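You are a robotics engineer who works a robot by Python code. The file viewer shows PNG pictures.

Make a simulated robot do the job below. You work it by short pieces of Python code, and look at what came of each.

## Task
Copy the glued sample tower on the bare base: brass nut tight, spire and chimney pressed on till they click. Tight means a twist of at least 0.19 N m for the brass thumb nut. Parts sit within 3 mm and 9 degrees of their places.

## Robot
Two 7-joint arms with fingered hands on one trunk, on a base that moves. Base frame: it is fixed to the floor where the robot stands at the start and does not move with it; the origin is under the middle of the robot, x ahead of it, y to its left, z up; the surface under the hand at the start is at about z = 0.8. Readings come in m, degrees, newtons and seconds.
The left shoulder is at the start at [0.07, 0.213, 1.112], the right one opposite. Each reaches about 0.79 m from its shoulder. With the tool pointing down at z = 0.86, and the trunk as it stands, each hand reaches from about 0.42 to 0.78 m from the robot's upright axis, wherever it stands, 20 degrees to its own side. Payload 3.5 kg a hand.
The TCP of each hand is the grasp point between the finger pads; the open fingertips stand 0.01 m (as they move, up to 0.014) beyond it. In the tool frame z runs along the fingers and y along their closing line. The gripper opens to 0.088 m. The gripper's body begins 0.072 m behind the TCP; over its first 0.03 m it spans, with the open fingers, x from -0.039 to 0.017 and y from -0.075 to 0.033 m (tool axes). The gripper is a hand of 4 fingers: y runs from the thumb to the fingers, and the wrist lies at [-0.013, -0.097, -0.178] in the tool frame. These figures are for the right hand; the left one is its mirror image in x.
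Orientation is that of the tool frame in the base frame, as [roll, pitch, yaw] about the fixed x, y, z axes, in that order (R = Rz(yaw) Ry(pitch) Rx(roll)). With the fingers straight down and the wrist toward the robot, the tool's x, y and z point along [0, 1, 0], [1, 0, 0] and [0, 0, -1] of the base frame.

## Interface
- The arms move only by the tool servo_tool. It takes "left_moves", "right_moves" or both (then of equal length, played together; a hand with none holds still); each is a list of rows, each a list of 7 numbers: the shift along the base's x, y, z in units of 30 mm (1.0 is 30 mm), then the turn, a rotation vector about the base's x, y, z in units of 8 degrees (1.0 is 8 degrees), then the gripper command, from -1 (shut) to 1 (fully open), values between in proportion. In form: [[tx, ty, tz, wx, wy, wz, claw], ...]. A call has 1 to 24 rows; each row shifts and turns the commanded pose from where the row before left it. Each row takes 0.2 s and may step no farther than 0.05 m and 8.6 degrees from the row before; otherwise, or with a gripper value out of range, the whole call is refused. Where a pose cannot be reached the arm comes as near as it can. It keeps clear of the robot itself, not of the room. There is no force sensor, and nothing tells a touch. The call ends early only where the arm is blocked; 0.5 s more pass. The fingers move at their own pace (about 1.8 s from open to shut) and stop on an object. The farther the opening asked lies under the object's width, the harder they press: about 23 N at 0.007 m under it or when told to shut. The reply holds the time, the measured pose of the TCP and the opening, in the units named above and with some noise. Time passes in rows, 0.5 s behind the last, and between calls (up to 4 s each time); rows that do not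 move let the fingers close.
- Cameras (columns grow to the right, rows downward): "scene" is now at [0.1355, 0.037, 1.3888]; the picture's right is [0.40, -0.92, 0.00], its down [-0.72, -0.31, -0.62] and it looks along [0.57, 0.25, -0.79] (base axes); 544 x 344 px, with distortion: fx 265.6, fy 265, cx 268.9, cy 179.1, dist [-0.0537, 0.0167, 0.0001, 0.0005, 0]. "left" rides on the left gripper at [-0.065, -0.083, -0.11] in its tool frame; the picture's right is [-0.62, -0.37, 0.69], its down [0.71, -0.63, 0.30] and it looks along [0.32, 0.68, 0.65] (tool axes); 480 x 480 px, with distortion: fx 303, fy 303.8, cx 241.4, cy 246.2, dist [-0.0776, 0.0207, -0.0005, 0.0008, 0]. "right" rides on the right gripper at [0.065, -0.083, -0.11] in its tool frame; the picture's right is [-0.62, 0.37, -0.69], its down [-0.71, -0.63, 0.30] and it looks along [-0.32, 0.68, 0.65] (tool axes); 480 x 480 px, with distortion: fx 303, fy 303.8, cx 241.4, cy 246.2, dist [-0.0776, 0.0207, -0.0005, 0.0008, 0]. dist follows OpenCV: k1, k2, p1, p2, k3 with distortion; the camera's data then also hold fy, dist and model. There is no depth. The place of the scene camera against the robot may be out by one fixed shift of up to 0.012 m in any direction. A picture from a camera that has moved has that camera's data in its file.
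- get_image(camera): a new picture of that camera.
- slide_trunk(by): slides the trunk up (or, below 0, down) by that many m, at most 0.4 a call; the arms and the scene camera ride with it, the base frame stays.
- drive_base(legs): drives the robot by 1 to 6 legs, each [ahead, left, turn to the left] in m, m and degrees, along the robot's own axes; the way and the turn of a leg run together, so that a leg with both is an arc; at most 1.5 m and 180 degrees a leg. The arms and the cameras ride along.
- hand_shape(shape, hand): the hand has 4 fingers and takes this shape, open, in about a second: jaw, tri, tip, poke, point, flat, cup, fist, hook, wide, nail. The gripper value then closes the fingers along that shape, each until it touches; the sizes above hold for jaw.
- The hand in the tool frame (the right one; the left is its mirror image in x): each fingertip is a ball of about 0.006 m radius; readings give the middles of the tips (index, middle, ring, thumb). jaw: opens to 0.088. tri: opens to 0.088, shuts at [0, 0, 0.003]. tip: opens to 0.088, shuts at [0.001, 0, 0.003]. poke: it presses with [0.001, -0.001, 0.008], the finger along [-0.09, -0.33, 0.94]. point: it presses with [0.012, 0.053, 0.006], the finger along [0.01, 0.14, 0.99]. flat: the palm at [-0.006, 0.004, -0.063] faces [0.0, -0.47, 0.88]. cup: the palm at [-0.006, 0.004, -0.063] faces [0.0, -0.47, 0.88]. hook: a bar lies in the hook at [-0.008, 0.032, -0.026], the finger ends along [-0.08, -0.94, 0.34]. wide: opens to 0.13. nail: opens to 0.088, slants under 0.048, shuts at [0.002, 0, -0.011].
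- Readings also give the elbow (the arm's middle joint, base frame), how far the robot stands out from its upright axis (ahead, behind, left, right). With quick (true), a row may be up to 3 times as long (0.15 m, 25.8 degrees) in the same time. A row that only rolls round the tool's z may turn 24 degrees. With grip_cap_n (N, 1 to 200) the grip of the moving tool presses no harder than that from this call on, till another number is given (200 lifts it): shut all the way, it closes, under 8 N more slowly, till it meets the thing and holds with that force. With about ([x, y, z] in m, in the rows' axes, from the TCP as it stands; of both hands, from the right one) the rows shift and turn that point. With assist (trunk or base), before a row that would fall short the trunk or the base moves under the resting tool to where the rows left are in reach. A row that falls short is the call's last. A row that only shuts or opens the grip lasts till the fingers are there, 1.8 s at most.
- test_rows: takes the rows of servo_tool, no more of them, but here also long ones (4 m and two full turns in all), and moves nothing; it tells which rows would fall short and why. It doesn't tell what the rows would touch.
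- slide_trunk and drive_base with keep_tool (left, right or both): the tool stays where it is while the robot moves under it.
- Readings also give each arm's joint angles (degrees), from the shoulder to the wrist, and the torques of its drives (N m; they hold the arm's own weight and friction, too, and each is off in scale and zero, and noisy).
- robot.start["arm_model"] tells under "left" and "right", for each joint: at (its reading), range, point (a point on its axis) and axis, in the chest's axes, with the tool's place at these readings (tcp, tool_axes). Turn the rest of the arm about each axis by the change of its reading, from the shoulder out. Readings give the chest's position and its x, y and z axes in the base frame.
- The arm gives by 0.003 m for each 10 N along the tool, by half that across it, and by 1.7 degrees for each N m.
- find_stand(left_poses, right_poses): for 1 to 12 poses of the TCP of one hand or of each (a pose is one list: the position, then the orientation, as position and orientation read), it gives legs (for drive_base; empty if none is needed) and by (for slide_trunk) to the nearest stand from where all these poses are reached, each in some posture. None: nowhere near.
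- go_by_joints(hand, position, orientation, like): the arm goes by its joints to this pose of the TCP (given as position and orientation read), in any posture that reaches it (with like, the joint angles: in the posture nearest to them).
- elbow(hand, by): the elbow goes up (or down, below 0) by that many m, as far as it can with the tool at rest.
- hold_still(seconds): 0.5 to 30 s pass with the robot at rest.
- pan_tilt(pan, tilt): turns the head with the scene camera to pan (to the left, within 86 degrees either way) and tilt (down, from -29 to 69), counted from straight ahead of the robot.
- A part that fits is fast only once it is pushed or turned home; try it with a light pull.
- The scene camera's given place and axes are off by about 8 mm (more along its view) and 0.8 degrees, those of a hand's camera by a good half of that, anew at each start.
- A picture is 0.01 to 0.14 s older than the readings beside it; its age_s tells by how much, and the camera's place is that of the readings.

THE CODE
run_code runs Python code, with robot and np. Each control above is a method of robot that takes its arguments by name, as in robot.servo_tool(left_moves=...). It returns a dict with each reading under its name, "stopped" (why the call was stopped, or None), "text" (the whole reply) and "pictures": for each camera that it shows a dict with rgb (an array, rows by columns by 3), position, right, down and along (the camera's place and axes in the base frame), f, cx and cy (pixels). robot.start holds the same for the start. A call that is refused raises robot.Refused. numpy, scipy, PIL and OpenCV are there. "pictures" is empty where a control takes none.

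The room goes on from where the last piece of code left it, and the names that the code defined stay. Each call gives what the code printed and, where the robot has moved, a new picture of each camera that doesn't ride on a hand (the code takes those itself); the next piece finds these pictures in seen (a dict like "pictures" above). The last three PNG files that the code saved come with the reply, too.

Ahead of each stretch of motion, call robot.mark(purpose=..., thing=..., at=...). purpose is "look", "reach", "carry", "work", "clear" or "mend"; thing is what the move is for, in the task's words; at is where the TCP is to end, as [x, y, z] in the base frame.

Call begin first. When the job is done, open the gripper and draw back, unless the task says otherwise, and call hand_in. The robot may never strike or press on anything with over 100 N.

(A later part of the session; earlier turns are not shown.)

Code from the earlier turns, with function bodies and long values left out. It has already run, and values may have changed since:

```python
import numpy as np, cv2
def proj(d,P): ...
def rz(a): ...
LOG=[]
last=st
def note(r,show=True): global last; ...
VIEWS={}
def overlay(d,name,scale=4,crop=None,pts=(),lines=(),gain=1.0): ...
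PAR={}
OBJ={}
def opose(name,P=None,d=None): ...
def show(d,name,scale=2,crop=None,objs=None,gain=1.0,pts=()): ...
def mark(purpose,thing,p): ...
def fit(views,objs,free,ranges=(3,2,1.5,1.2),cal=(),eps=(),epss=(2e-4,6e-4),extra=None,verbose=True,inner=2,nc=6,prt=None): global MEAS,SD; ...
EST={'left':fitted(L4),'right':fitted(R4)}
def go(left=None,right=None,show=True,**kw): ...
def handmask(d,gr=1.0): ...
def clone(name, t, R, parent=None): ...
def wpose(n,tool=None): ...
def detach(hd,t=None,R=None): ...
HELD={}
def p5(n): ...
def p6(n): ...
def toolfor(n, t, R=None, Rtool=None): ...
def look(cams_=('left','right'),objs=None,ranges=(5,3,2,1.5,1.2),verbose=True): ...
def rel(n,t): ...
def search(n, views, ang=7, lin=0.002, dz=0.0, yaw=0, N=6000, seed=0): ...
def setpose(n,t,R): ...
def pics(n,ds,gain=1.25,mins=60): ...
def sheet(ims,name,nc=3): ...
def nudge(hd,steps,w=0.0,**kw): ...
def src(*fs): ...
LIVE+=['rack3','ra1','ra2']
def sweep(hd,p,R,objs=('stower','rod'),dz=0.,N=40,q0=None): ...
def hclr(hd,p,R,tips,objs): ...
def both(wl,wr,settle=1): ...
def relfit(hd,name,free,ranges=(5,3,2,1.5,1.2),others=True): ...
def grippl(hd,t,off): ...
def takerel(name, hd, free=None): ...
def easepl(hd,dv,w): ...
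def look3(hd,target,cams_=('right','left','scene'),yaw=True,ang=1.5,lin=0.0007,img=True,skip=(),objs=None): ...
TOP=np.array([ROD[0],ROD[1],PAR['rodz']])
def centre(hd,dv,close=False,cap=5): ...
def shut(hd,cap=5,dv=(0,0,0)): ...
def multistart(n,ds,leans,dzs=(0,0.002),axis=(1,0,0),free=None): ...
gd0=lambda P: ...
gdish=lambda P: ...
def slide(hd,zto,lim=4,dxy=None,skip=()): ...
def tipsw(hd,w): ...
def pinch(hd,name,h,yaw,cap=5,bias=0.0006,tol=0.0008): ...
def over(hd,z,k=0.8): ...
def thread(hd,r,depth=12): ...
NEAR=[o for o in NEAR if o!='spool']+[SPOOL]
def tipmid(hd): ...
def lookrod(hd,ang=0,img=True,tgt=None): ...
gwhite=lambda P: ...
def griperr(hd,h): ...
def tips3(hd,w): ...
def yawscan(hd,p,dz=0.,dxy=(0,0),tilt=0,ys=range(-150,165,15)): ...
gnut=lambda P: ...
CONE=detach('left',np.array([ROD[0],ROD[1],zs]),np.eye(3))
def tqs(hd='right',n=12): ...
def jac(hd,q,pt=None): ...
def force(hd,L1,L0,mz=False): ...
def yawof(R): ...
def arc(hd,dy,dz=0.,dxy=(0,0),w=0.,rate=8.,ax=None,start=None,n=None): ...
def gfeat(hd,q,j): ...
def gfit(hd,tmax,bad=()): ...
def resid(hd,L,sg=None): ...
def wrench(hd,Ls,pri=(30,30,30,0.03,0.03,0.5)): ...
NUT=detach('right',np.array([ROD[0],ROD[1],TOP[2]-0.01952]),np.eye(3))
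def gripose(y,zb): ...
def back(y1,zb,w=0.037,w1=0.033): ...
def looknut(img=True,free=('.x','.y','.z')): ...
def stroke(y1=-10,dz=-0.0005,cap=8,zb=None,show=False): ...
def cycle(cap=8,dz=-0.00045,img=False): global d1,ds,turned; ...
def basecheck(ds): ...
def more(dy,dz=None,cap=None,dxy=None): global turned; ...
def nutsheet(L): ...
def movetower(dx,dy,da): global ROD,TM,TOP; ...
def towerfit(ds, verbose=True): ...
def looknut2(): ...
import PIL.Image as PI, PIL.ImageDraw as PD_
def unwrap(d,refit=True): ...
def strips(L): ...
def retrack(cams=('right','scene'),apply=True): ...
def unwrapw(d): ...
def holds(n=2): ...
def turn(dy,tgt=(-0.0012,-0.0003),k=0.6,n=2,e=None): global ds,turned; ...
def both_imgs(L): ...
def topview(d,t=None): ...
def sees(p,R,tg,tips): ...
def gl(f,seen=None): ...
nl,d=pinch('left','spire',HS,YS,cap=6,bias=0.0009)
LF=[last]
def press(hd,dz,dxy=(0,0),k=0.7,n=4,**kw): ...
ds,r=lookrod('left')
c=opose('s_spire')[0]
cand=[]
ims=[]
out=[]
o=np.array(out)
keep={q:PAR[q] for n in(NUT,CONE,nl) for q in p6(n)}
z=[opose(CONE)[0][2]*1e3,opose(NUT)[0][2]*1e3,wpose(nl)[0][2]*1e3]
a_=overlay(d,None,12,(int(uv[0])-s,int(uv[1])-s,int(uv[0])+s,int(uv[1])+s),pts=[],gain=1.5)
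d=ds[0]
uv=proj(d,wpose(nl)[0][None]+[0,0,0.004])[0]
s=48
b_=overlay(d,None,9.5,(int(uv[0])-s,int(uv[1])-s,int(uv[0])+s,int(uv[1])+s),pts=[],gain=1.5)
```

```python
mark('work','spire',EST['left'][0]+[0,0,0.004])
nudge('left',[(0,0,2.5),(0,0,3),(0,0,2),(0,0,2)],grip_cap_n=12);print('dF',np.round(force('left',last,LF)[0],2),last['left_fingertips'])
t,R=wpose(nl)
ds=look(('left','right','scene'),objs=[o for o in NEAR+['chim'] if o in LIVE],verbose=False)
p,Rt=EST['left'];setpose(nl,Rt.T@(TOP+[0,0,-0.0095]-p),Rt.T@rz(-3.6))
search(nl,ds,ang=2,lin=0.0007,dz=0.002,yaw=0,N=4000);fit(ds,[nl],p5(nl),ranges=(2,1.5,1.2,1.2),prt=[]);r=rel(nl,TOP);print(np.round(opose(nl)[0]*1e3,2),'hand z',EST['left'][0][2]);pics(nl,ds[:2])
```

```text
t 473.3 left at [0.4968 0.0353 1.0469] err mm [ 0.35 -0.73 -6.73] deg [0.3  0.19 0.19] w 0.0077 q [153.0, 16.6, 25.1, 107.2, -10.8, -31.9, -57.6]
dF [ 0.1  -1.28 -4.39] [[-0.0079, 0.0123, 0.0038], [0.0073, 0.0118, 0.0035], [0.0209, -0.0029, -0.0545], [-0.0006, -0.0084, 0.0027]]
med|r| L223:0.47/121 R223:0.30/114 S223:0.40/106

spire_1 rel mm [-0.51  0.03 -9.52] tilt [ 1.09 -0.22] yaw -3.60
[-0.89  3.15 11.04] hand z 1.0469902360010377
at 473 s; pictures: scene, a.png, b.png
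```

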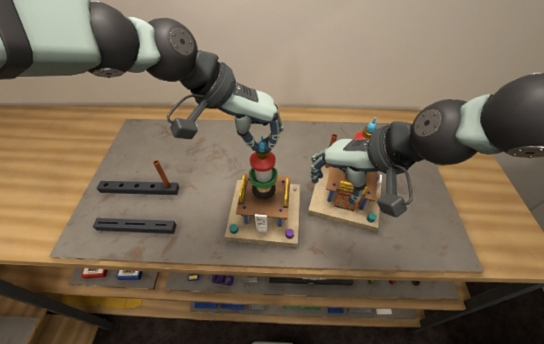

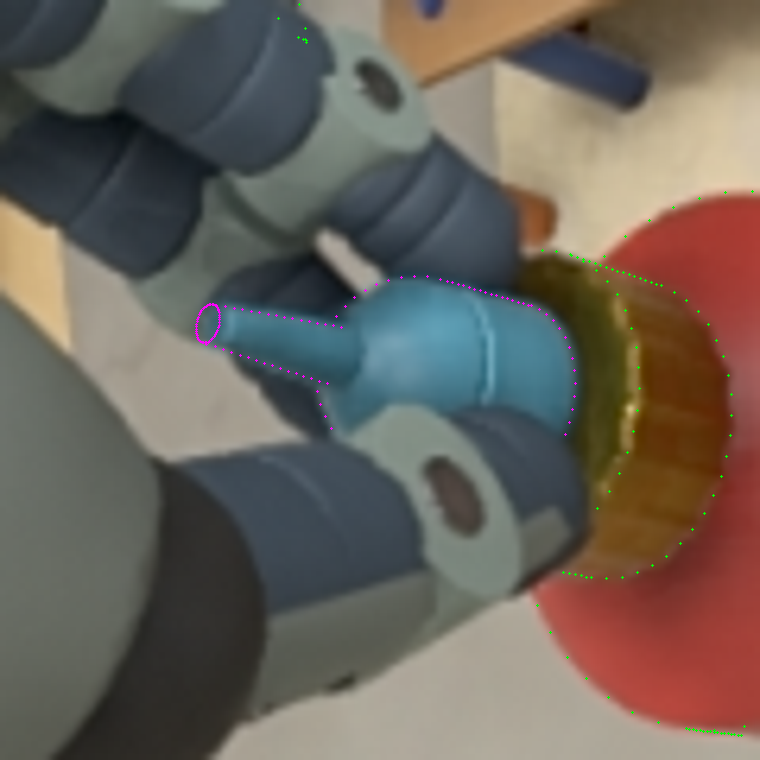

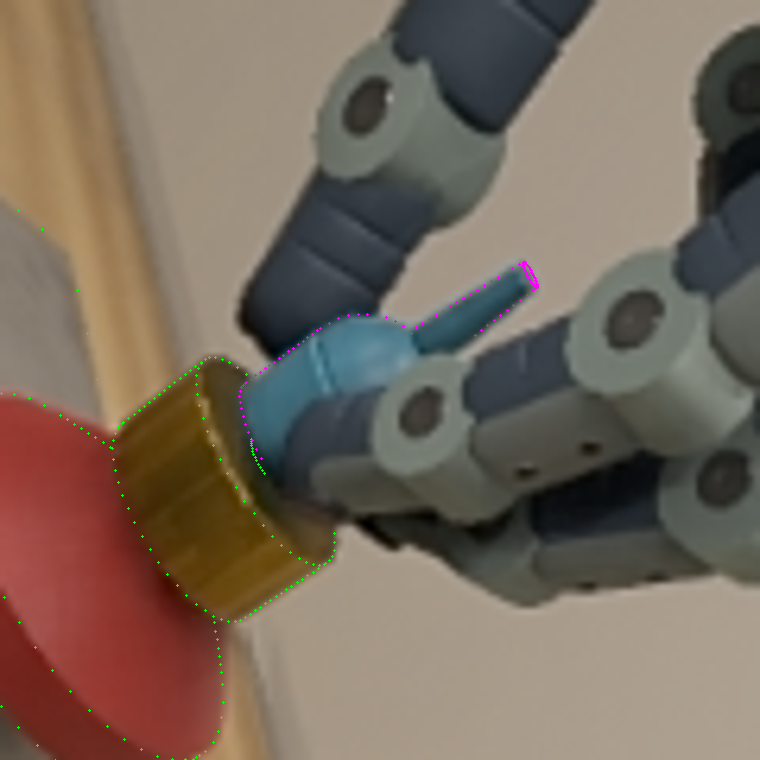

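```python
def patchshift(d0,d1,X,s=9):
    uv=proj(d0,X[None])[0];g=lambda d:cv2.GaussianBlur(np.asarray(d['rgb'],np.float32),(0,0),0.6)
    a,b=g(d0),g(d1);yy,xx=np.mgrid[-s:s+1,-s:s+1];S_=lambda im,dx,dy:cv2.remap(im,(xx+uv[0]+dx).astype(np.float32),(yy+uv[1]+dy).astype(np.float32),cv2.INTER_CUBIC)
    A=S_(a,0,0);A=A-A.mean((0,1));best=(1e18,0,0)
    for st,n in((1,9),(0.25,4),(0.05,5)):
        c0=best[1:]
        for i in range(-n,n+1):
            for j in range(-n,n+1):
                B_=S_(b,c0[0]+i*st,c0[1]+j*st);B_=B_-B_.mean((0,1));e=((A-B_)**2).sum()
                if e<best[0]: best=(e,c0[0]+i*st,c0[1]+j*st)
    ez=(proj(d0,X[None]+[0,0,0.001])[0]-uv);L=np.linalg.norm(ez);v=np.array(best[1:]);return np.round([v@ez/L**2,np.cross(ez/L,v)/L],2)
d0=VIEWS['R222']
for k in('R220','R221','R223'):
    print(k,'tip',patchshift(d0,VIEWS[k],TOP+[0,0,0.0185],6),'nut',patchshift(d0,VIEWS[k],TOP+[-0.011,0.004,-0.019],8),'cone',patchshift(d0,VIEWS[k],TOP+[-0.02,0.008,-0.038],9))
```

```text
R220 tip [5.09 1.26] nut [ 0.19 -0.25] cone [ 0.23 -0.16]
R221 tip [ 1.2  -0.27] nut [ 0.34 -0.45] cone [ 0.36 -0.44]
R223 tip [ 1.26 -0.87] nut [ 0.4  -0.98] cone [ 0.29 -0.9 ]
at 473 s; pictures: none, as the robot has not moved
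```

```python
p,R=EST['left'];q=p+[0,0,0.0015]
mark('work','spire',q)
go(left=[(p,R,0.),(p,R,0.022),(q,R,0.022),(q,R,0.),(q,R,0.),(q,R,0.)],grip_cap_n=17);print('dF',np.round(force('left',last,LF)[0],2),last['left_fingertips'])
def lookspire(z0):
    ds=look(('left','right','scene'),objs=[o for o in NEAR+['chim'] if o in LIVE],verbose=False)
    p,Rt=EST['left'];setpose(nl,Rt.T@(TOP+[-0.0004,0,z0*1e-3]-p),Rt.T@rz(-3.6))
    search(nl,ds,ang=2,lin=0.0007,dz=0.0015,yaw=0,N=4000);fit(ds,[nl],p5(nl),ranges=(2,1.5,1.2,1.2),prt=[]);r=rel(nl,TOP);print('in hand',np.round(opose(nl)[0]*1e3,2),'hand z %.4f'%EST['left'][0][2]);pics(nl,ds[:2])
    d0=VIEWS['R222'];a=patchshift(d0,ds[1],TOP+[0,0,0.0185],6);b=patchshift(d0,ds[1],TOP+[-0.011,0.004,-0.019],8);print('tip vs R222',a,'nut',b,'rise on rod %.2f'%(a[0]-b[0]))
    return ds
ds=lookspire(-9.6)
```

```text
t 476.3 left at [0.4971 0.0366 1.0514] err mm [0.38 0.13 2.95] deg [-0.07 -0.32  0.04] w 0.009 q [153.3, 16.7, 25.1, 106.8, -10.9, -32.4, -57.4]
dF [ 2.01 -0.51  0.61] [[-0.0086, 0.0142, 0.0042], [0.0081, 0.0112, 0.0036], [0.0204, -0.0069, -0.0502], [-0.0009, -0.0066, 0.0019]]
med|r| L224:0.25/118 R224:0.27/125 S224:0.26/107

spire_1 rel mm [-0.48 -0.07 -9.49] tilt [ 0.74 -1.46] yaw -3.58
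in hand [-1.53  4.06 14.54] hand z 1.0505
tip vs R222 [ 1.28 -0.03] nut [ 0.35 -0.57] rise on rod 0.93
at 476 s; pictures: scene, a.png, b.png
```

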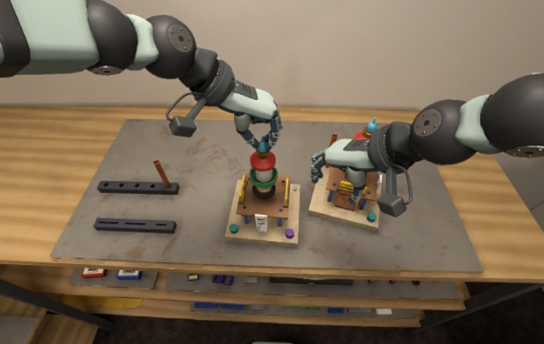

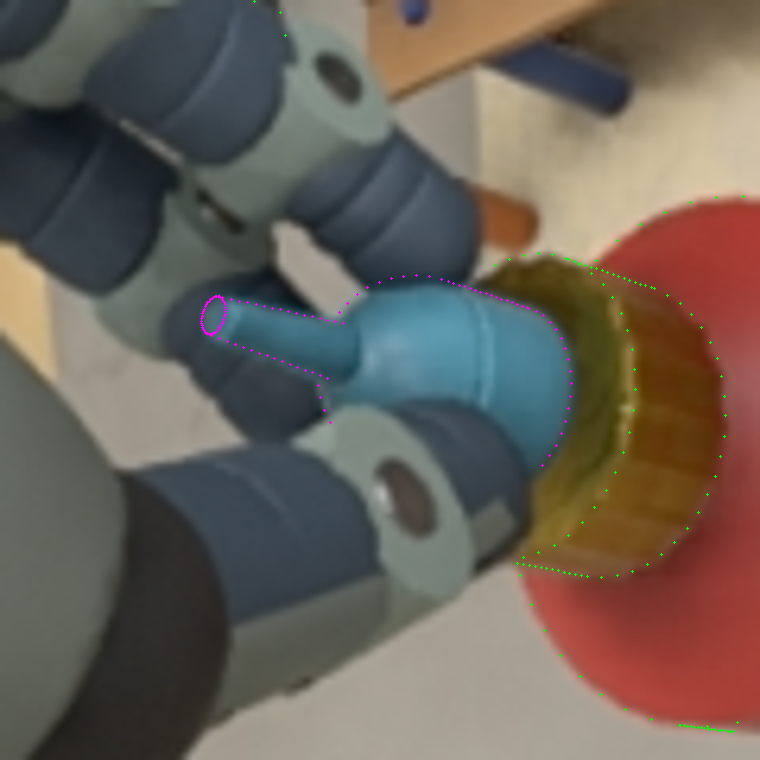

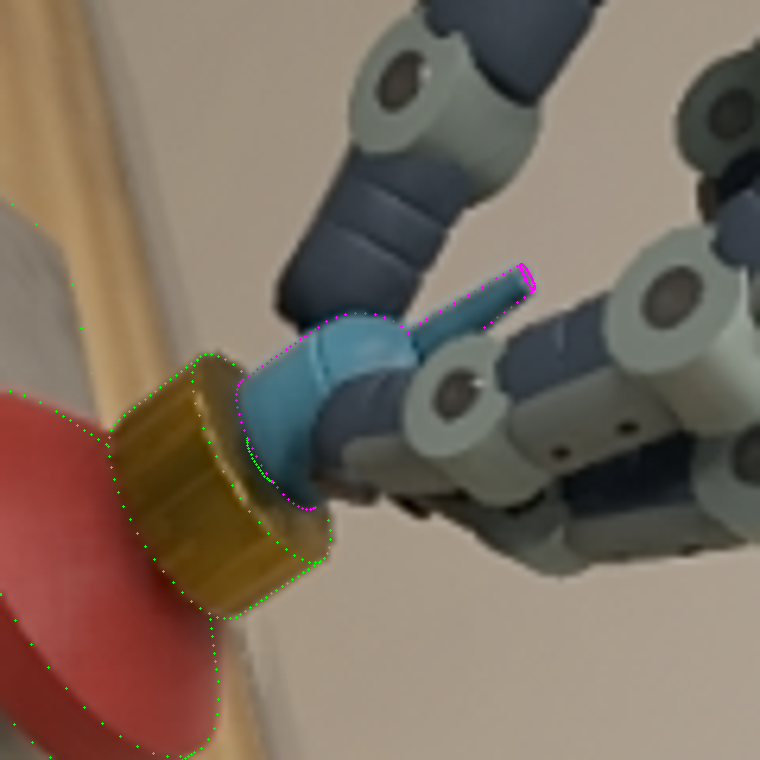

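```python
mark('work','spire',EST['left'][0]+[0,0,-0.004])
nudge('left',[(0,-0.3,-2.5),(0,-0.2,-3),(0,0,-3),(0,0,-2.5),(0,0,-2)]);print('dF',np.round(force('left',last,LF)[0],2),last['left_fingertips'])
ds=lookspire(-10.3)
```

```text
t 477.7 left at [0.4967 0.0352 1.0469] err mm [-0.37 -1.89  9.37] deg [-0.34 -0.78  0.  ] w 0.0098 q [152.5, 16.6, 25.0, 107.0, -11.2, -31.0, -58.1]
dF [-0.64  6.99 20.85] [[-0.0088, 0.0119, 0.0024], [0.0092, 0.0103, 0.002], [0.0205, -0.0038, -0.0557], [-0.0002, -0.0087, 0.0022]]
med|r| L225:0.45/125 R225:0.32/115 S225:0.39/107

spire_1 rel mm [ -0.62   0.22 -10.23] tilt [ 2.7  -3.43] yaw -3.50
in hand [-1.47  2.59 11.59] hand z 1.0468
tip vs R222 [-0.24  1.81] nut [0.04 0.47] rise on rod -0.28
at 478 s; pictures: scene, a.png, b.png
```

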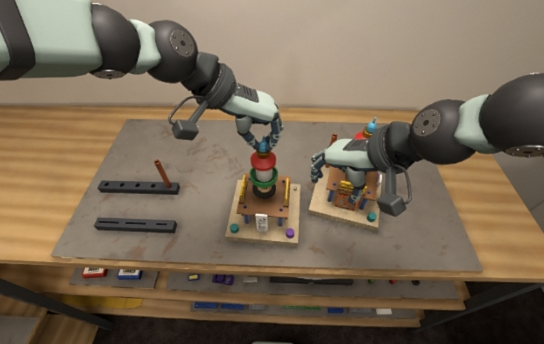

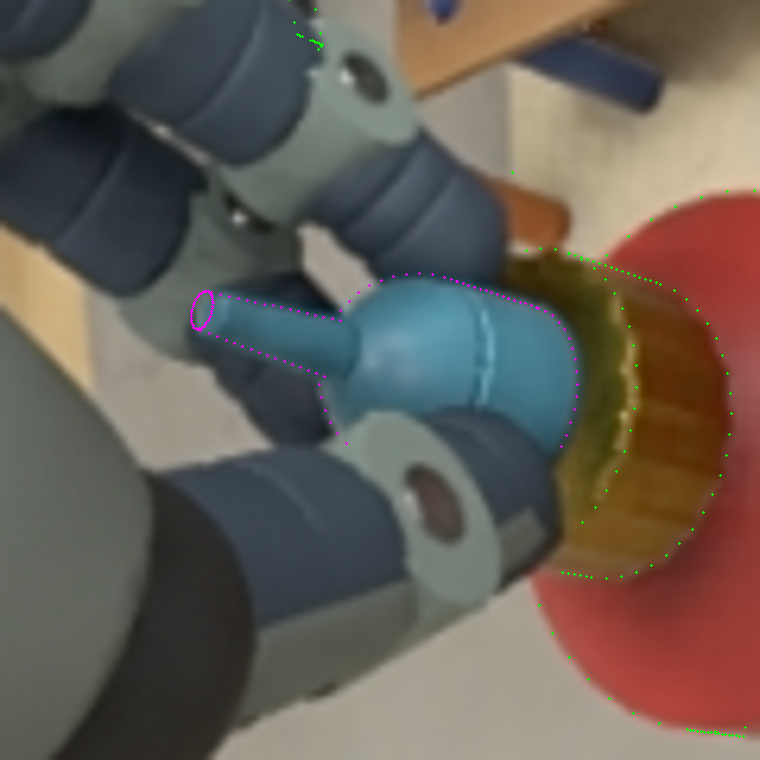

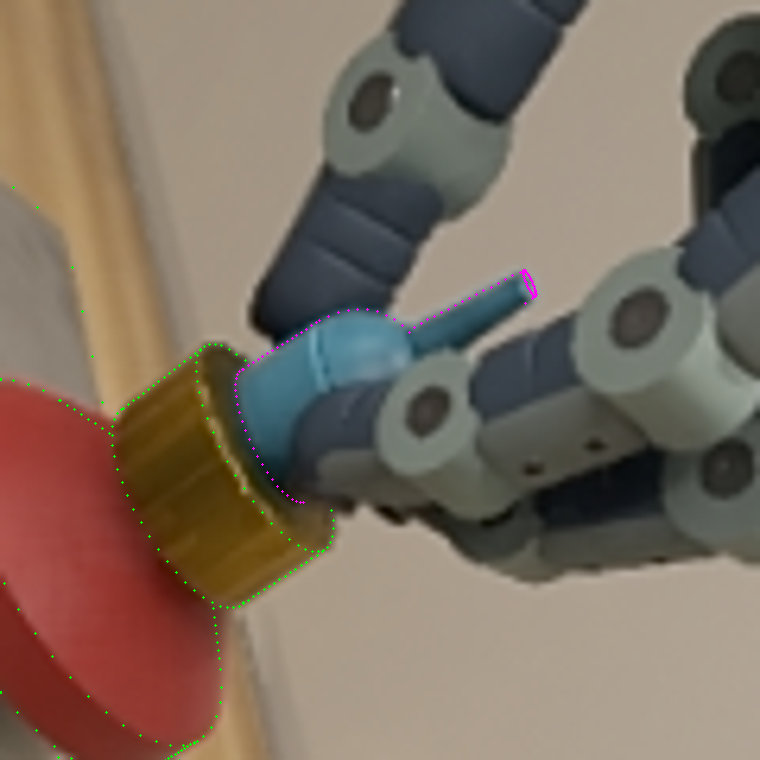

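```python
mark('work','spire',EST['left'][0]+[0,0,0.005])
nudge('left',[(0,0.2,3),(0,0.2,4),(0,0,4),(0,0,3.5),(0,0,3)],grip_cap_n=14);print('dF',np.round(force('left',last,LF)[0],2),last['left_fingertips'])
ds=lookspire(-9.5)
```

```text
t 479.0 left at [0.498  0.0351 1.0533] err mm [  0.82  -1.7  -11.07] deg [0.38 0.44 0.01] w 0.0098 q [153.5, 16.7, 25.2, 106.6, -11.0, -32.7, -57.1]
dF [-0.06 -0.69 -6.54] [[-0.0078, 0.0133, 0.003], [0.0078, 0.0096, 0.0014], [0.0205, -0.0038, -0.0557], [-0.0001, -0.0072, 0.0013]]
med|r| L226:0.22/125 R226:0.28/125 S226:0.42/108

spire_1 rel mm [-0.51 -0.07 -7.62] tilt [ 1.65 -3.21] yaw -3.52
in hand [-2.2   3.07 14.63] hand z 1.0525
tip vs R222 [2.7  0.72] nut [ 0.31 -0.87] rise on rod 2.39
at 479 s; pictures: scene, a.png, b.png
```

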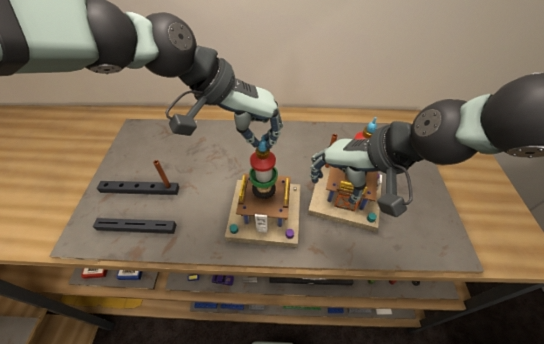

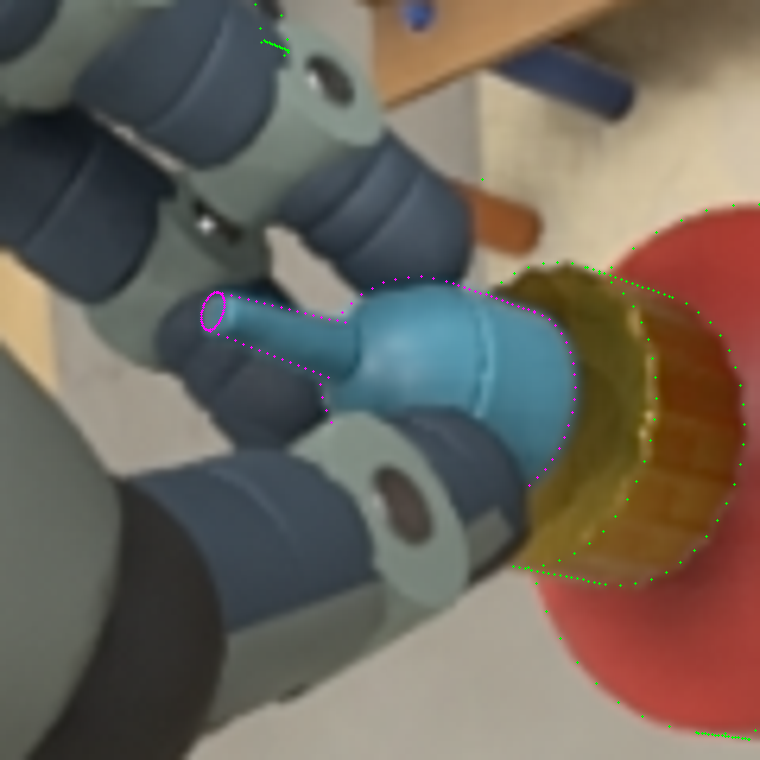

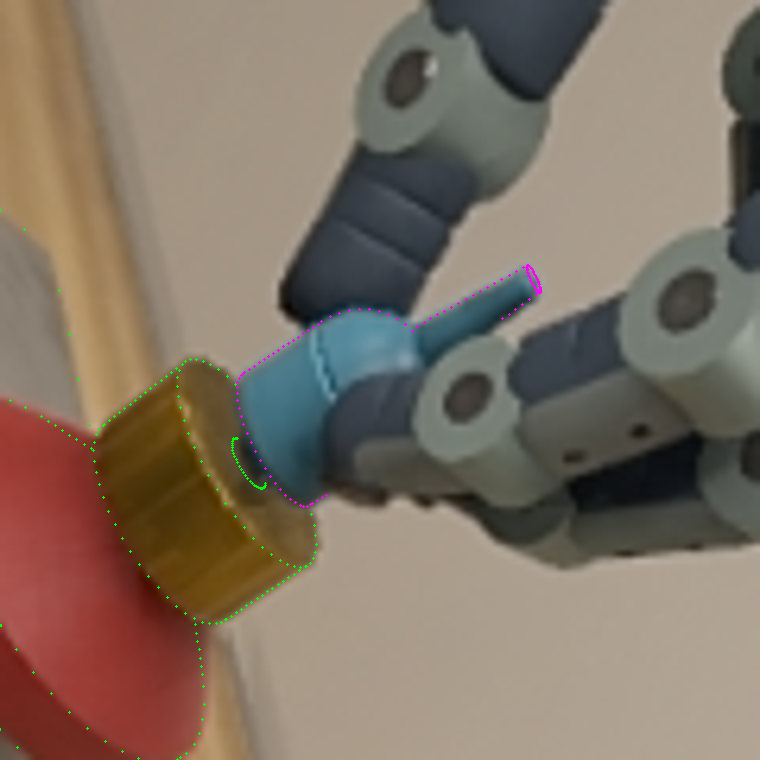

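```python
for i in range(2):
    note(robot.hold_still(seconds=0.6),False);print('dF',np.round(force('left',last,LF)[0],2),np.round(wrench('left',last)[0],2))
ds=lookspire(-7.4)
for L in LOG[-13:]: print(L['clock'],np.round(wrench('left',L,pri=(30,30,30,0.1,0.1,0.1))[0],3))
```

```text
dF [ 1.06 -1.41 -5.15] [ 1.23 -0.65 -4.17 -0.01  0.02 -0.04]
dF [ 1.73 -0.92 -3.37] [ 1.93 -0.83 -3.53 -0.02  0.01 -0.02]
med|r| L227:0.24/124 R227:0.24/126 S227:0.48/115

spire_1 rel mm [-0.47 -0.08 -6.82] tilt [ 0.94 -2.62] yaw -3.57
in hand [-2.09  3.37 14.91] hand z 1.0536
tip vs R222 [4.05 0.24] nut [ 0.36 -0.88] rise on rod 3.69
465.7 [ 0.089 -0.216 -0.041  0.03   0.02  -0.001]
466.7 [-0.101  0.349 -0.118 -0.072 -0.016  0.004]
467.9 [-0.588  1.538  2.857 -0.01  -0.075  0.056]
469.1 [-1.185  1.938  4.129  0.047 -0.087  0.067]
470.2 [-1.499  0.964  6.618  0.206 -0.089  0.122]
471.3 [ 0.229  1.089  6.711  0.155 -0.068  0.104]
472.1 [-0.289 -0.286  7.553  0.201 -0.076  0.107]
473.3 [ 0.507 -0.88  -4.202 -0.071  0.066 -0.059]
476.3 [ 2.051 -0.617 -0.303 -0.085 -0.031 -0.013]
477.7 [-1.971  3.765 17.194  0.206 -0.32   0.283]
479.0 [ 0.675  0.32  -5.792 -0.127  0.127 -0.117]
479.6 [ 1.765 -0.749 -4.484 -0.06   0.113 -0.1  ]
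480.3 [ 2.043 -0.621 -3.722 -0.112  0.03  -0.052]
at 480 s; pictures: scene, a.png, b.png
```

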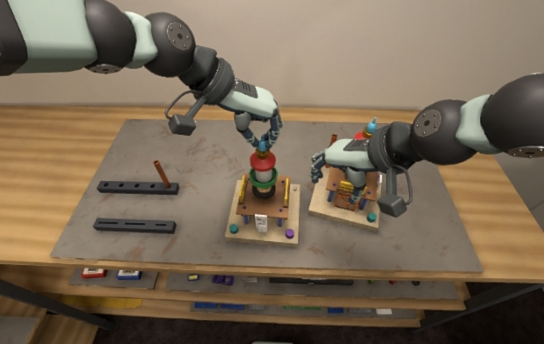

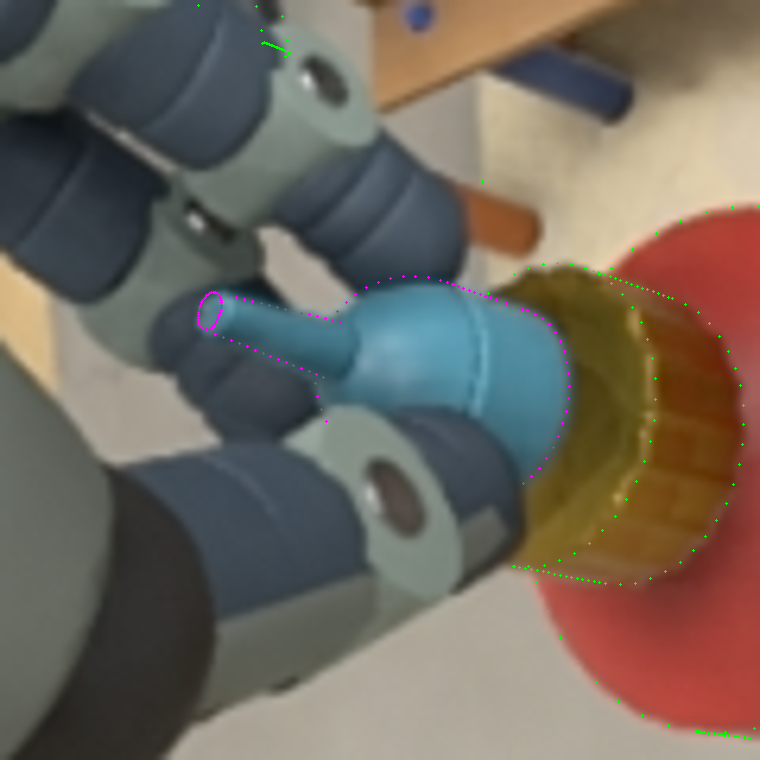

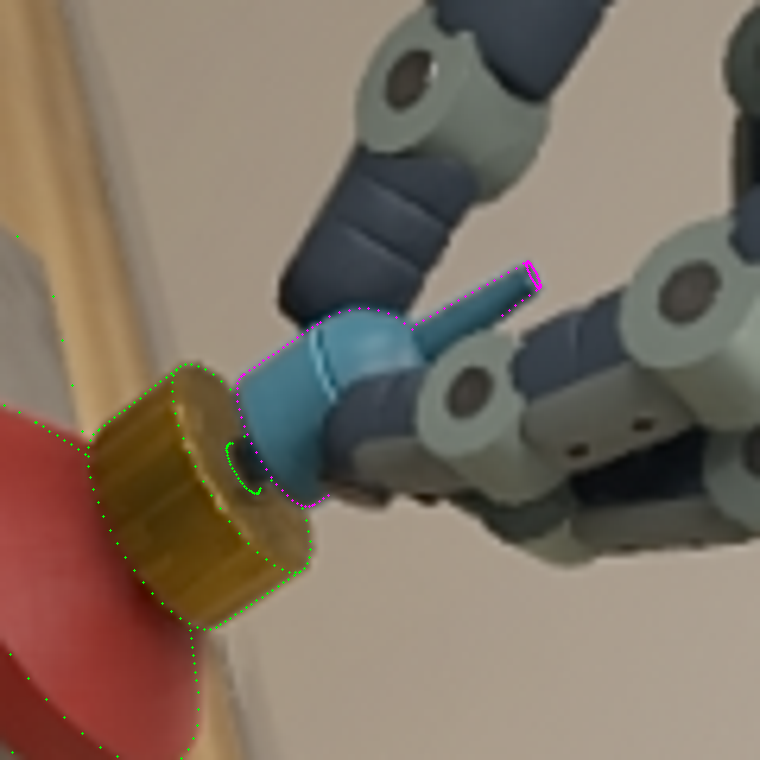

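```python
p,R=EST['left'];q=p+[0,0,-0.002]
mark('mend','spire',q)
go(left=[(p,R,0.),(q,R,0.),(q,R,0.024),(q,R,0.024)]);print('dF',np.round(force('left',last,LF)[0],2),last['left_fingertips']);LF2=[last]
ds=look(('left','right','scene'),objs=[o for o in NEAR+['chim'] if o in LIVE],verbose=False)
SPIRE=detach('left',TOP+[-0.0004,0,-0.008],np.eye(3))
for d in ds: d['objs']=[SPIRE if o==nl else o for o in d['objs']]
search(SPIRE,ds,ang=3,lin=0.0005,dz=0.003,yaw=0,N=5000);fit(ds,[SPIRE],p5(SPIRE),ranges=(2,1.5,1.2,1.2),prt=[])
def spirerep(ds):
    t,R=opose(SPIRE);p,Rt=EST['left'];print('spire rel',np.round((t-TOP)*1e3,2),'tilt',np.round(np.degrees(R[:2,2]),2),'in tool',np.round(Rt.T@(t-p)*1e3,2))
    d0=VIEWS['R222'];a=patchshift(d0,ds[1],TOP+[0,0,0.0185],6);b=patchshift(d0,ds[1],TOP+[-0.011,0.004,-0.019],8);print('tip vs R222',a,'nut',b,'rise on rod %.2f'%(a[0]-b[0]))
    ims=[]
    for d in ds[:2]:
        uv=proj(d,t[None]+[0,0,0.006])[0];s=int(0.03*300/np.linalg.norm(t-d['p']));ims.append(show(d,None,400/s,(int(uv[0])-s,int(uv[1])-s,int(uv[0])+s,int(uv[1])+s),gain=1.4).resize((800,800)))
    sheet(ims,'a.png',2)
spirerep(ds)
```

```text
t 481.9 left at [0.4972 0.0348 1.0536] err mm [-0.44 -2.29  2.02] deg [ 0.07 -0.15  0.  ] w 0.0256 q [153.3, 16.7, 25.2, 106.5, -11.1, -32.6, -57.1]
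dF [-0.2   0.55  0.98] [[-0.0073, 0.018, 0.0041], [0.0079, 0.0176, 0.0045], [0.0209, -0.0061, -0.0474], [0.0001, -0.0186, 0.0024]]
med|r| L228:0.14/77 R228:0.29/136 S228:0.41/158

spire rel [-0.57 -0.18 -6.91] tilt [ 1.29 -1.25] in tool [-2.21  2.66 14.41]
tip vs R222 [ 3.9  -0.01] nut [ 0.39 -0.68] rise on rod 3.51
at 482 s; pictures: scene, a.png
```

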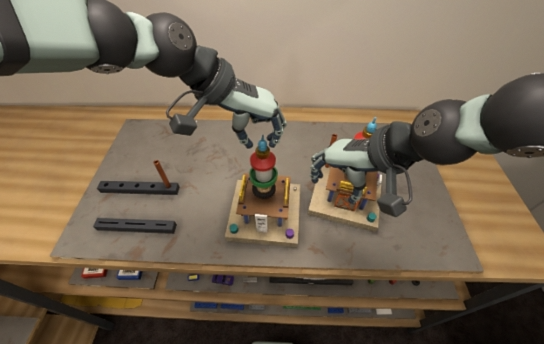

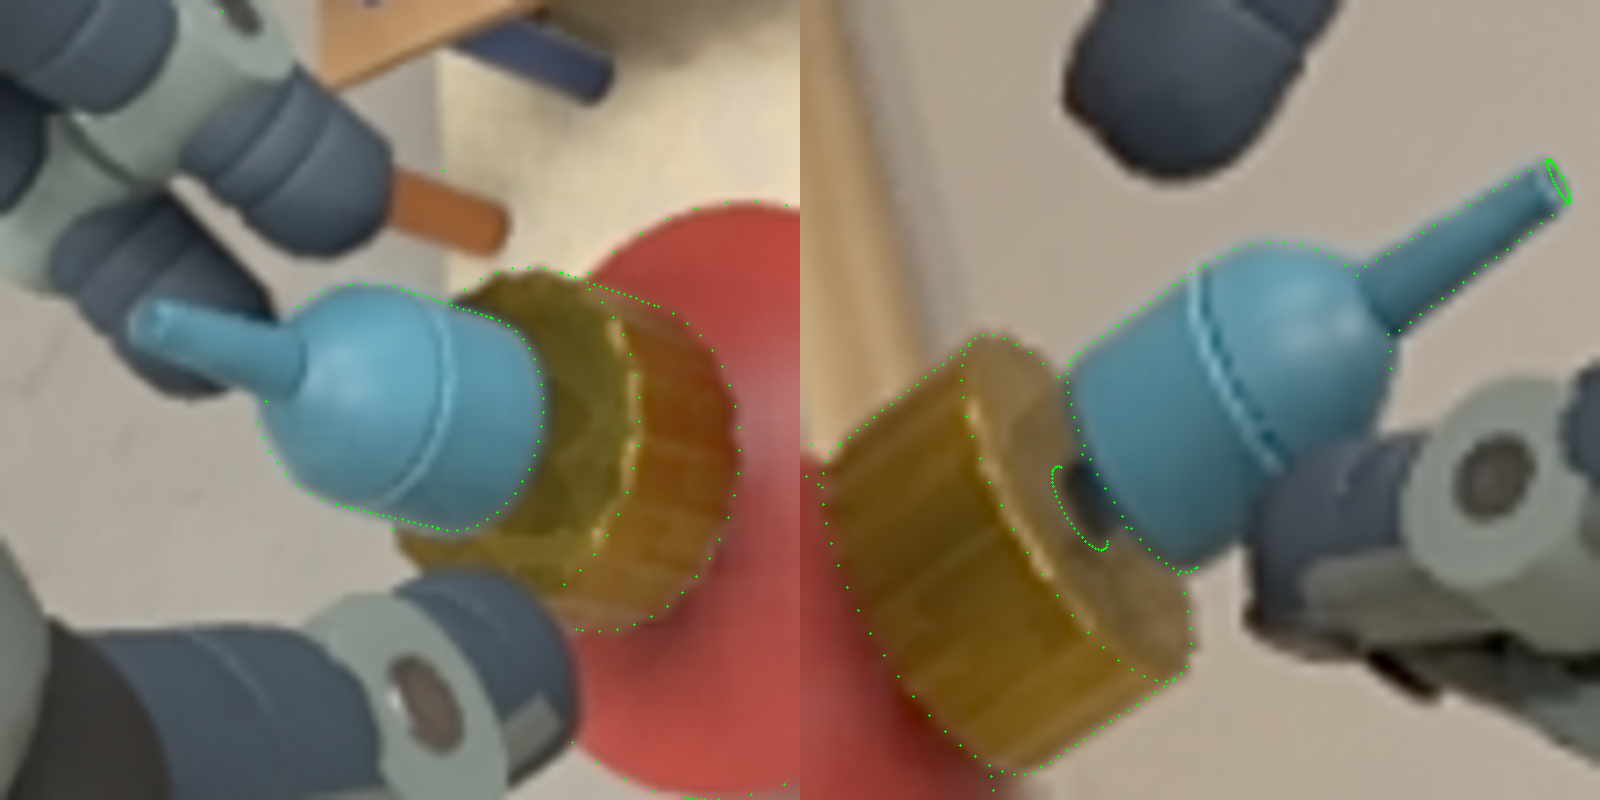

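```python
d=ds[1];keep={q:PAR[q] for n in(NUT,CONE,SPIRE) for q in p6(n)}
for n in(NUT,CONE,SPIRE): fit([d],[n],[n+'.x',n+'.z'],ranges=(2,1.5,1.2,1.2),verbose=False)
z=[opose(n)[0][2]*1e3 for n in(CONE,NUT,SPIRE)];print('mine',np.round(z,2),'at the stop: spire-nut %.2f'%(z[2]-z[1]-3.51));PAR.update(keep)
p,R=EST['left'];t=opose(SPIRE)[0];q=t-R@np.array([-0.0007,0.0026,0.0138]);print((q-p)*1e3)
mark('mend','spire',q+[0,0,0.009])
go(left=[(p,R,0.024),(q,R,0.024),(q,R,0.),(q,R,0.)]+[(q+[0,0,z_*1e-3],R,0.) for z_ in(2.5,5,7,8.5,8.5)],grip_cap_n=11)
print('dF',np.round(force('left',last,LF)[0],2),last['left_fingertips'])
ds=look(('left','right','scene'),objs=[o for o in NEAR+['chim'] if o in LIVE],verbose=False)
p,Rt=EST['left'];nl=clone(SPIRE,np.array([-0.0007,0.0026,0.0142]),Rt.T@np.eye(3),'left');LIVE[LIVE.index(SPIRE)]=nl;HELD['left']=nl
ds,r=lookrod('left',ang=3);print(r*1e3)
```

```text
mine [1002.6  1022.44 1038.93] at the stop: spire-nut 12.98
[-1.4195 -0.4506 -0.6615]
t 484.9 left at [0.4943 0.0352 1.0613] err mm [-2.2  -0.67  0.49] deg [ 0.1  -0.25  0.1 ] w 0.0061 q [154.5, 17.0, 25.4, 106.7, -10.9, -33.5, -56.5]
dF [-0.02  0.42  0.79] [[-0.0078, 0.0097, 0.0044], [0.0067, 0.0084, 0.0036], [0.0205, -0.0042, -0.0543], [-0.0008, -0.0114, 0.0018]]
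med|r| L230:0.22/123 R230:0.23/126 S230:0.28/114

spire_3 rel mm [-3.04  3.    0.33] tilt [-0.64 -0.56] yaw 0.01
in hand [-0.92  0.46 14.71] [1.43 3.31] tq [15.81, -0.88, 2.96, -3.7, -0.47, 0.18, 0.03]
[-3.0368  3.0028  0.3325]
at 485 s; pictures: scene, a.png
```

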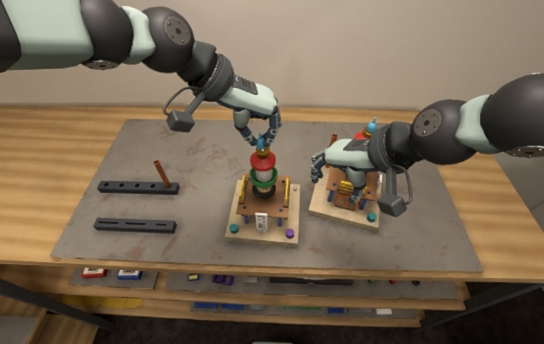

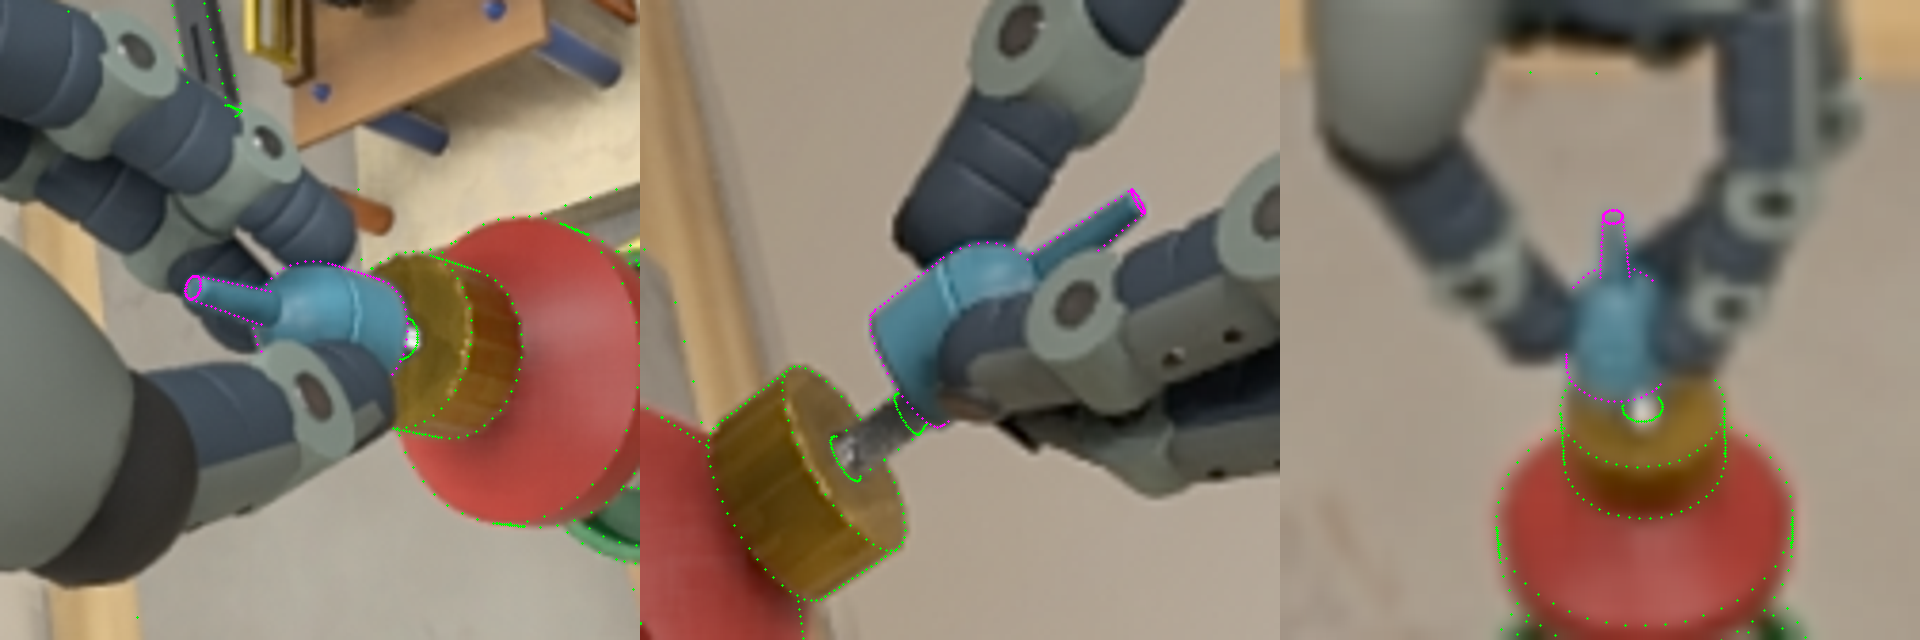

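```python
t=wpose(nl)[0];tg=TOP+[-0.0003,0,0.0009];tg[:2]=t[:2]+0.9*(tg[:2]-t[:2]);a,Ra=toolfor(nl,tg,Rtool=EST['left'][1]);p,R=EST['left']
mark('carry','spire',a-[0,0,0.011])
go(left=[(p,R,0.),(0.6*p+0.4*a+[0,0,0.0008],Ra,0.),(a,Ra,0.),(a,Ra,0.)]);LF=[LOG[-2],last]
ds,r=lookrod('left');print(r*1e3)
```

```text
t 486.0 left at [0.4968 0.0338 1.0605] err mm [-0.5  -0.75 -0.63] deg [ 0.11 -0.16 -0.03] w 0.0057 q [153.6, 17.0, 25.7, 105.7, -11.2, -33.9, -56.1]
med|r| L231:0.32/122 R231:0.18/127 S231:0.24/116

spire_3 rel mm [-0.09  0.62  0.05] tilt [-1.26  0.6 ] yaw 0.00
in hand [-0.17  0.47 14.77] [0.42 2.38] tq [15.55, -0.42, 2.8, -3.72, -0.48, 0.21, -0.01]
[-0.092   0.6221  0.054 ]
at 486 s; pictures: scene, a.png
```

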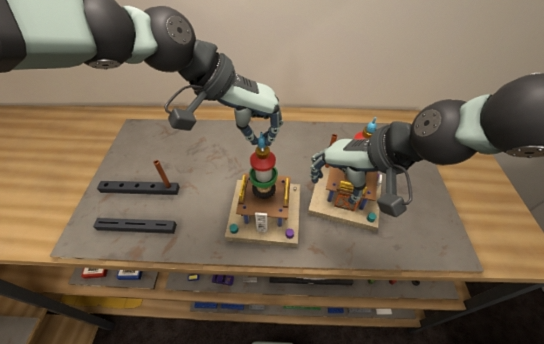

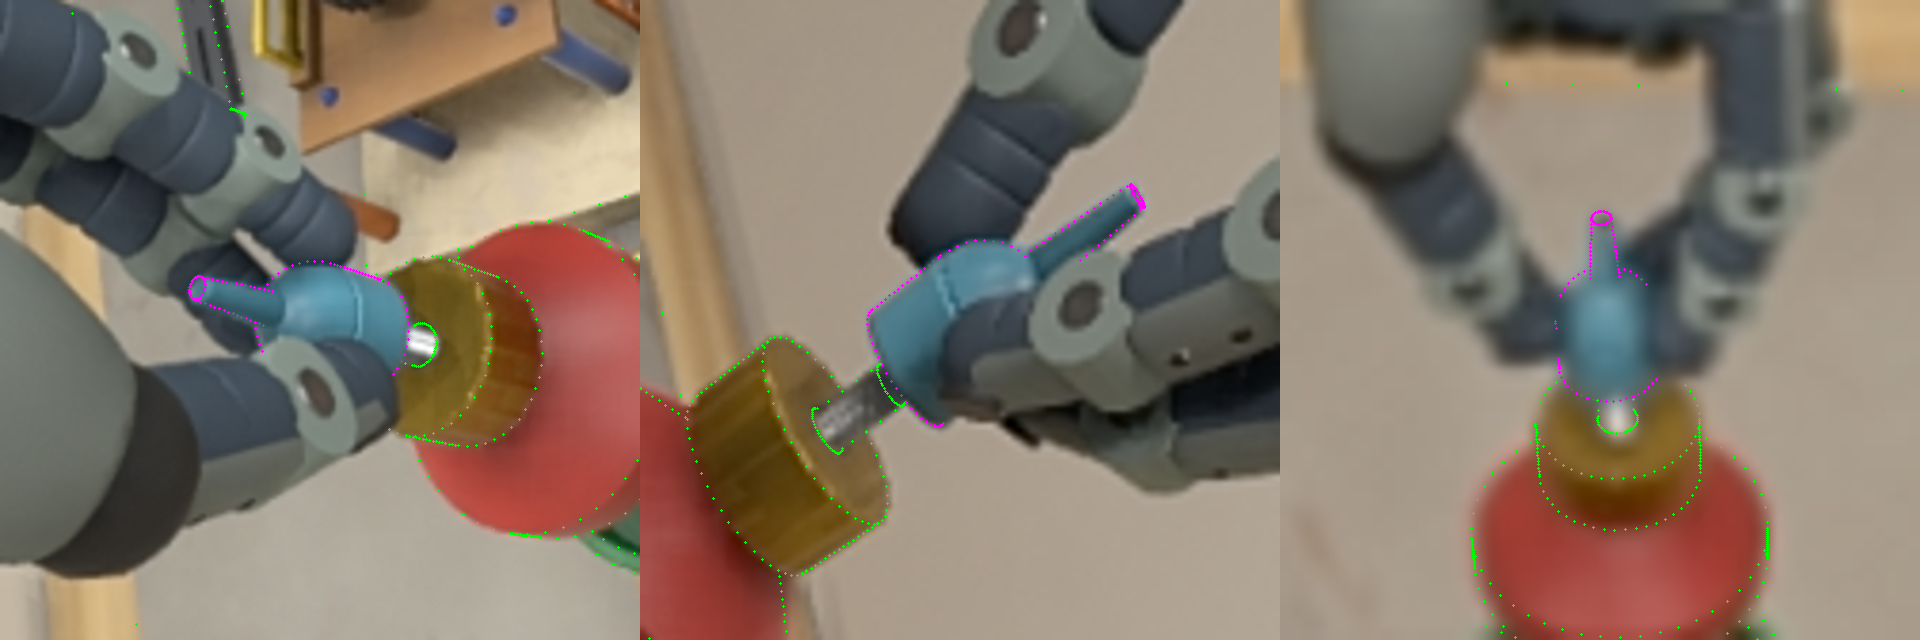

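```python
mark('work','spire',EST['left'][0]+[0,0,-0.012])
nudge('left',[(-0.25,-0.5,-0.8),(0,0,-1.7),(0,0.15,-2.5),(0,0.25,-3),(0,0.2,-3)],grip_cap_n=14);print('dF',np.round(force('left',last,LF)[0],2),last['left_fingertips'])
ds=lookspire(-6)
```

```text
t 487.5 left at [0.4979 0.0318 1.0534] err mm [ 1.05 -2.91  4.  ] deg [ 0.   -0.22 -0.05] w 0.0071 q [152.6, 16.7, 25.5, 105.9, -11.5, -32.8, -56.6]
dF [-1.17  2.66  6.97] [[-0.0077, 0.0085, 0.0031], [0.0071, 0.0089, 0.0034], [0.0205, -0.0042, -0.0543], [-0.0002, -0.0104, 0.0018]]
med|r| L232:0.29/124 R232:0.23/124 S232:0.35/104

spire_3 rel mm [-0.38 -0.06 -5.98] tilt [ 0.97 -0.94] yaw -3.59
in hand [-1.03  0.08 13.61] hand z 1.0532
tip vs R222 [4.79 0.62] nut [0.04 0.12] rise on rod 4.75
at 488 s; pictures: scene, a.png, b.png
```

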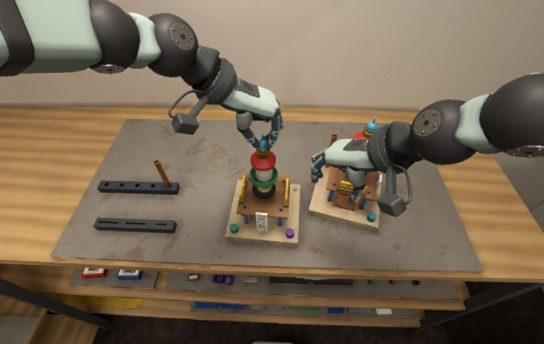

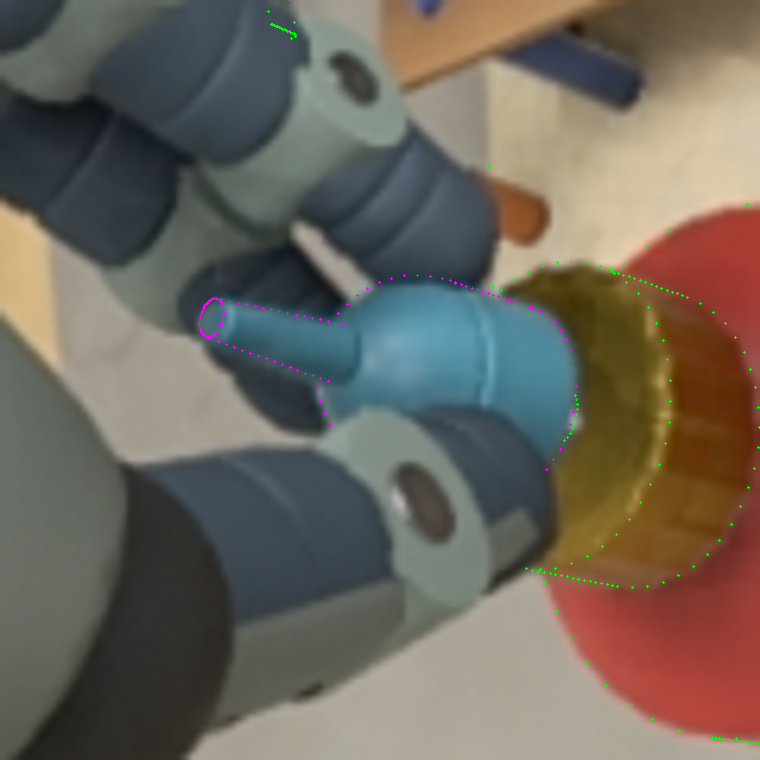

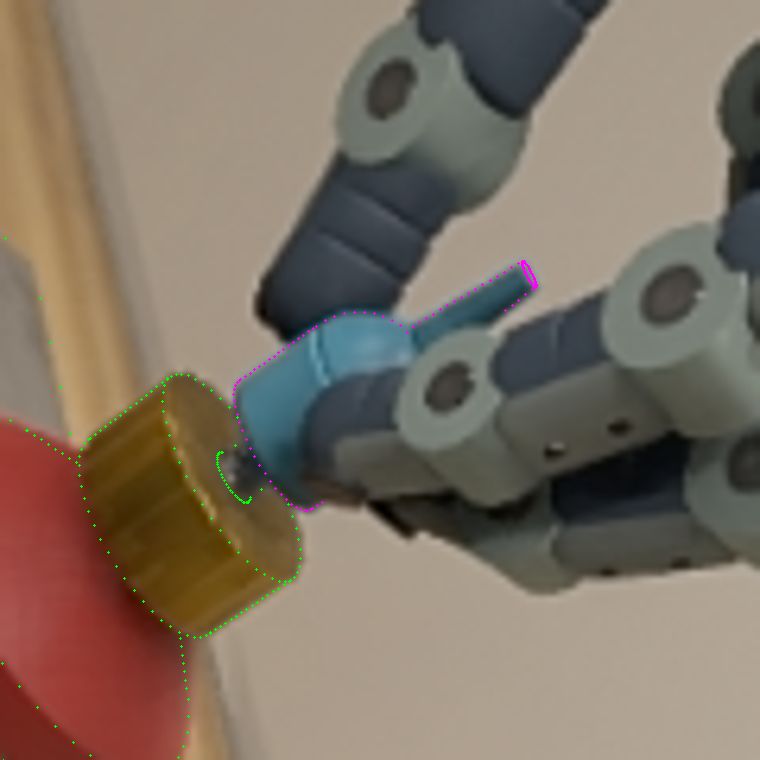

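```python
nudge('left',[(-0.2,0.4,-2),(-0.1,0.1,-2.5),(0,0.3,-3),(-0.1,0.4,-3),(-0.1,0.4,-2.5),(0,0.3,-2)],grip_cap_n=17);print('dF',np.round(force('left',last,LF)[0],2),last['left_fingertips'])
ds=lookspire(-10.3)
```

```text
t 489.2 left at [0.4961 0.034  1.0451] err mm [-1.11 -1.67  6.85] deg [-0.29 -0.73 -0.22] w 0.0075 q [151.8, 16.8, 24.8, 106.9, -12.0, -30.9, -57.9]
dF [-1.07  4.44 18.89] [[-0.0077, 0.0085, 0.0031], [0.0079, 0.0091, 0.0028], [0.0205, -0.0042, -0.0543], [0.0001, -0.0092, 0.0018]]
med|r| L233:0.43/114 R233:0.28/108 S233:0.27/98

spire_3 rel mm [ -0.49   0.31 -10.32] tilt [ 2.58 -1.58] yaw -3.58
in hand [-0.79  0.62  9.33] hand z 1.0446
tip vs R222 [0.65 0.35] nut [ 0.26 -0.29] rise on rod 0.39
at 489 s; pictures: scene, a.png, b.png
```

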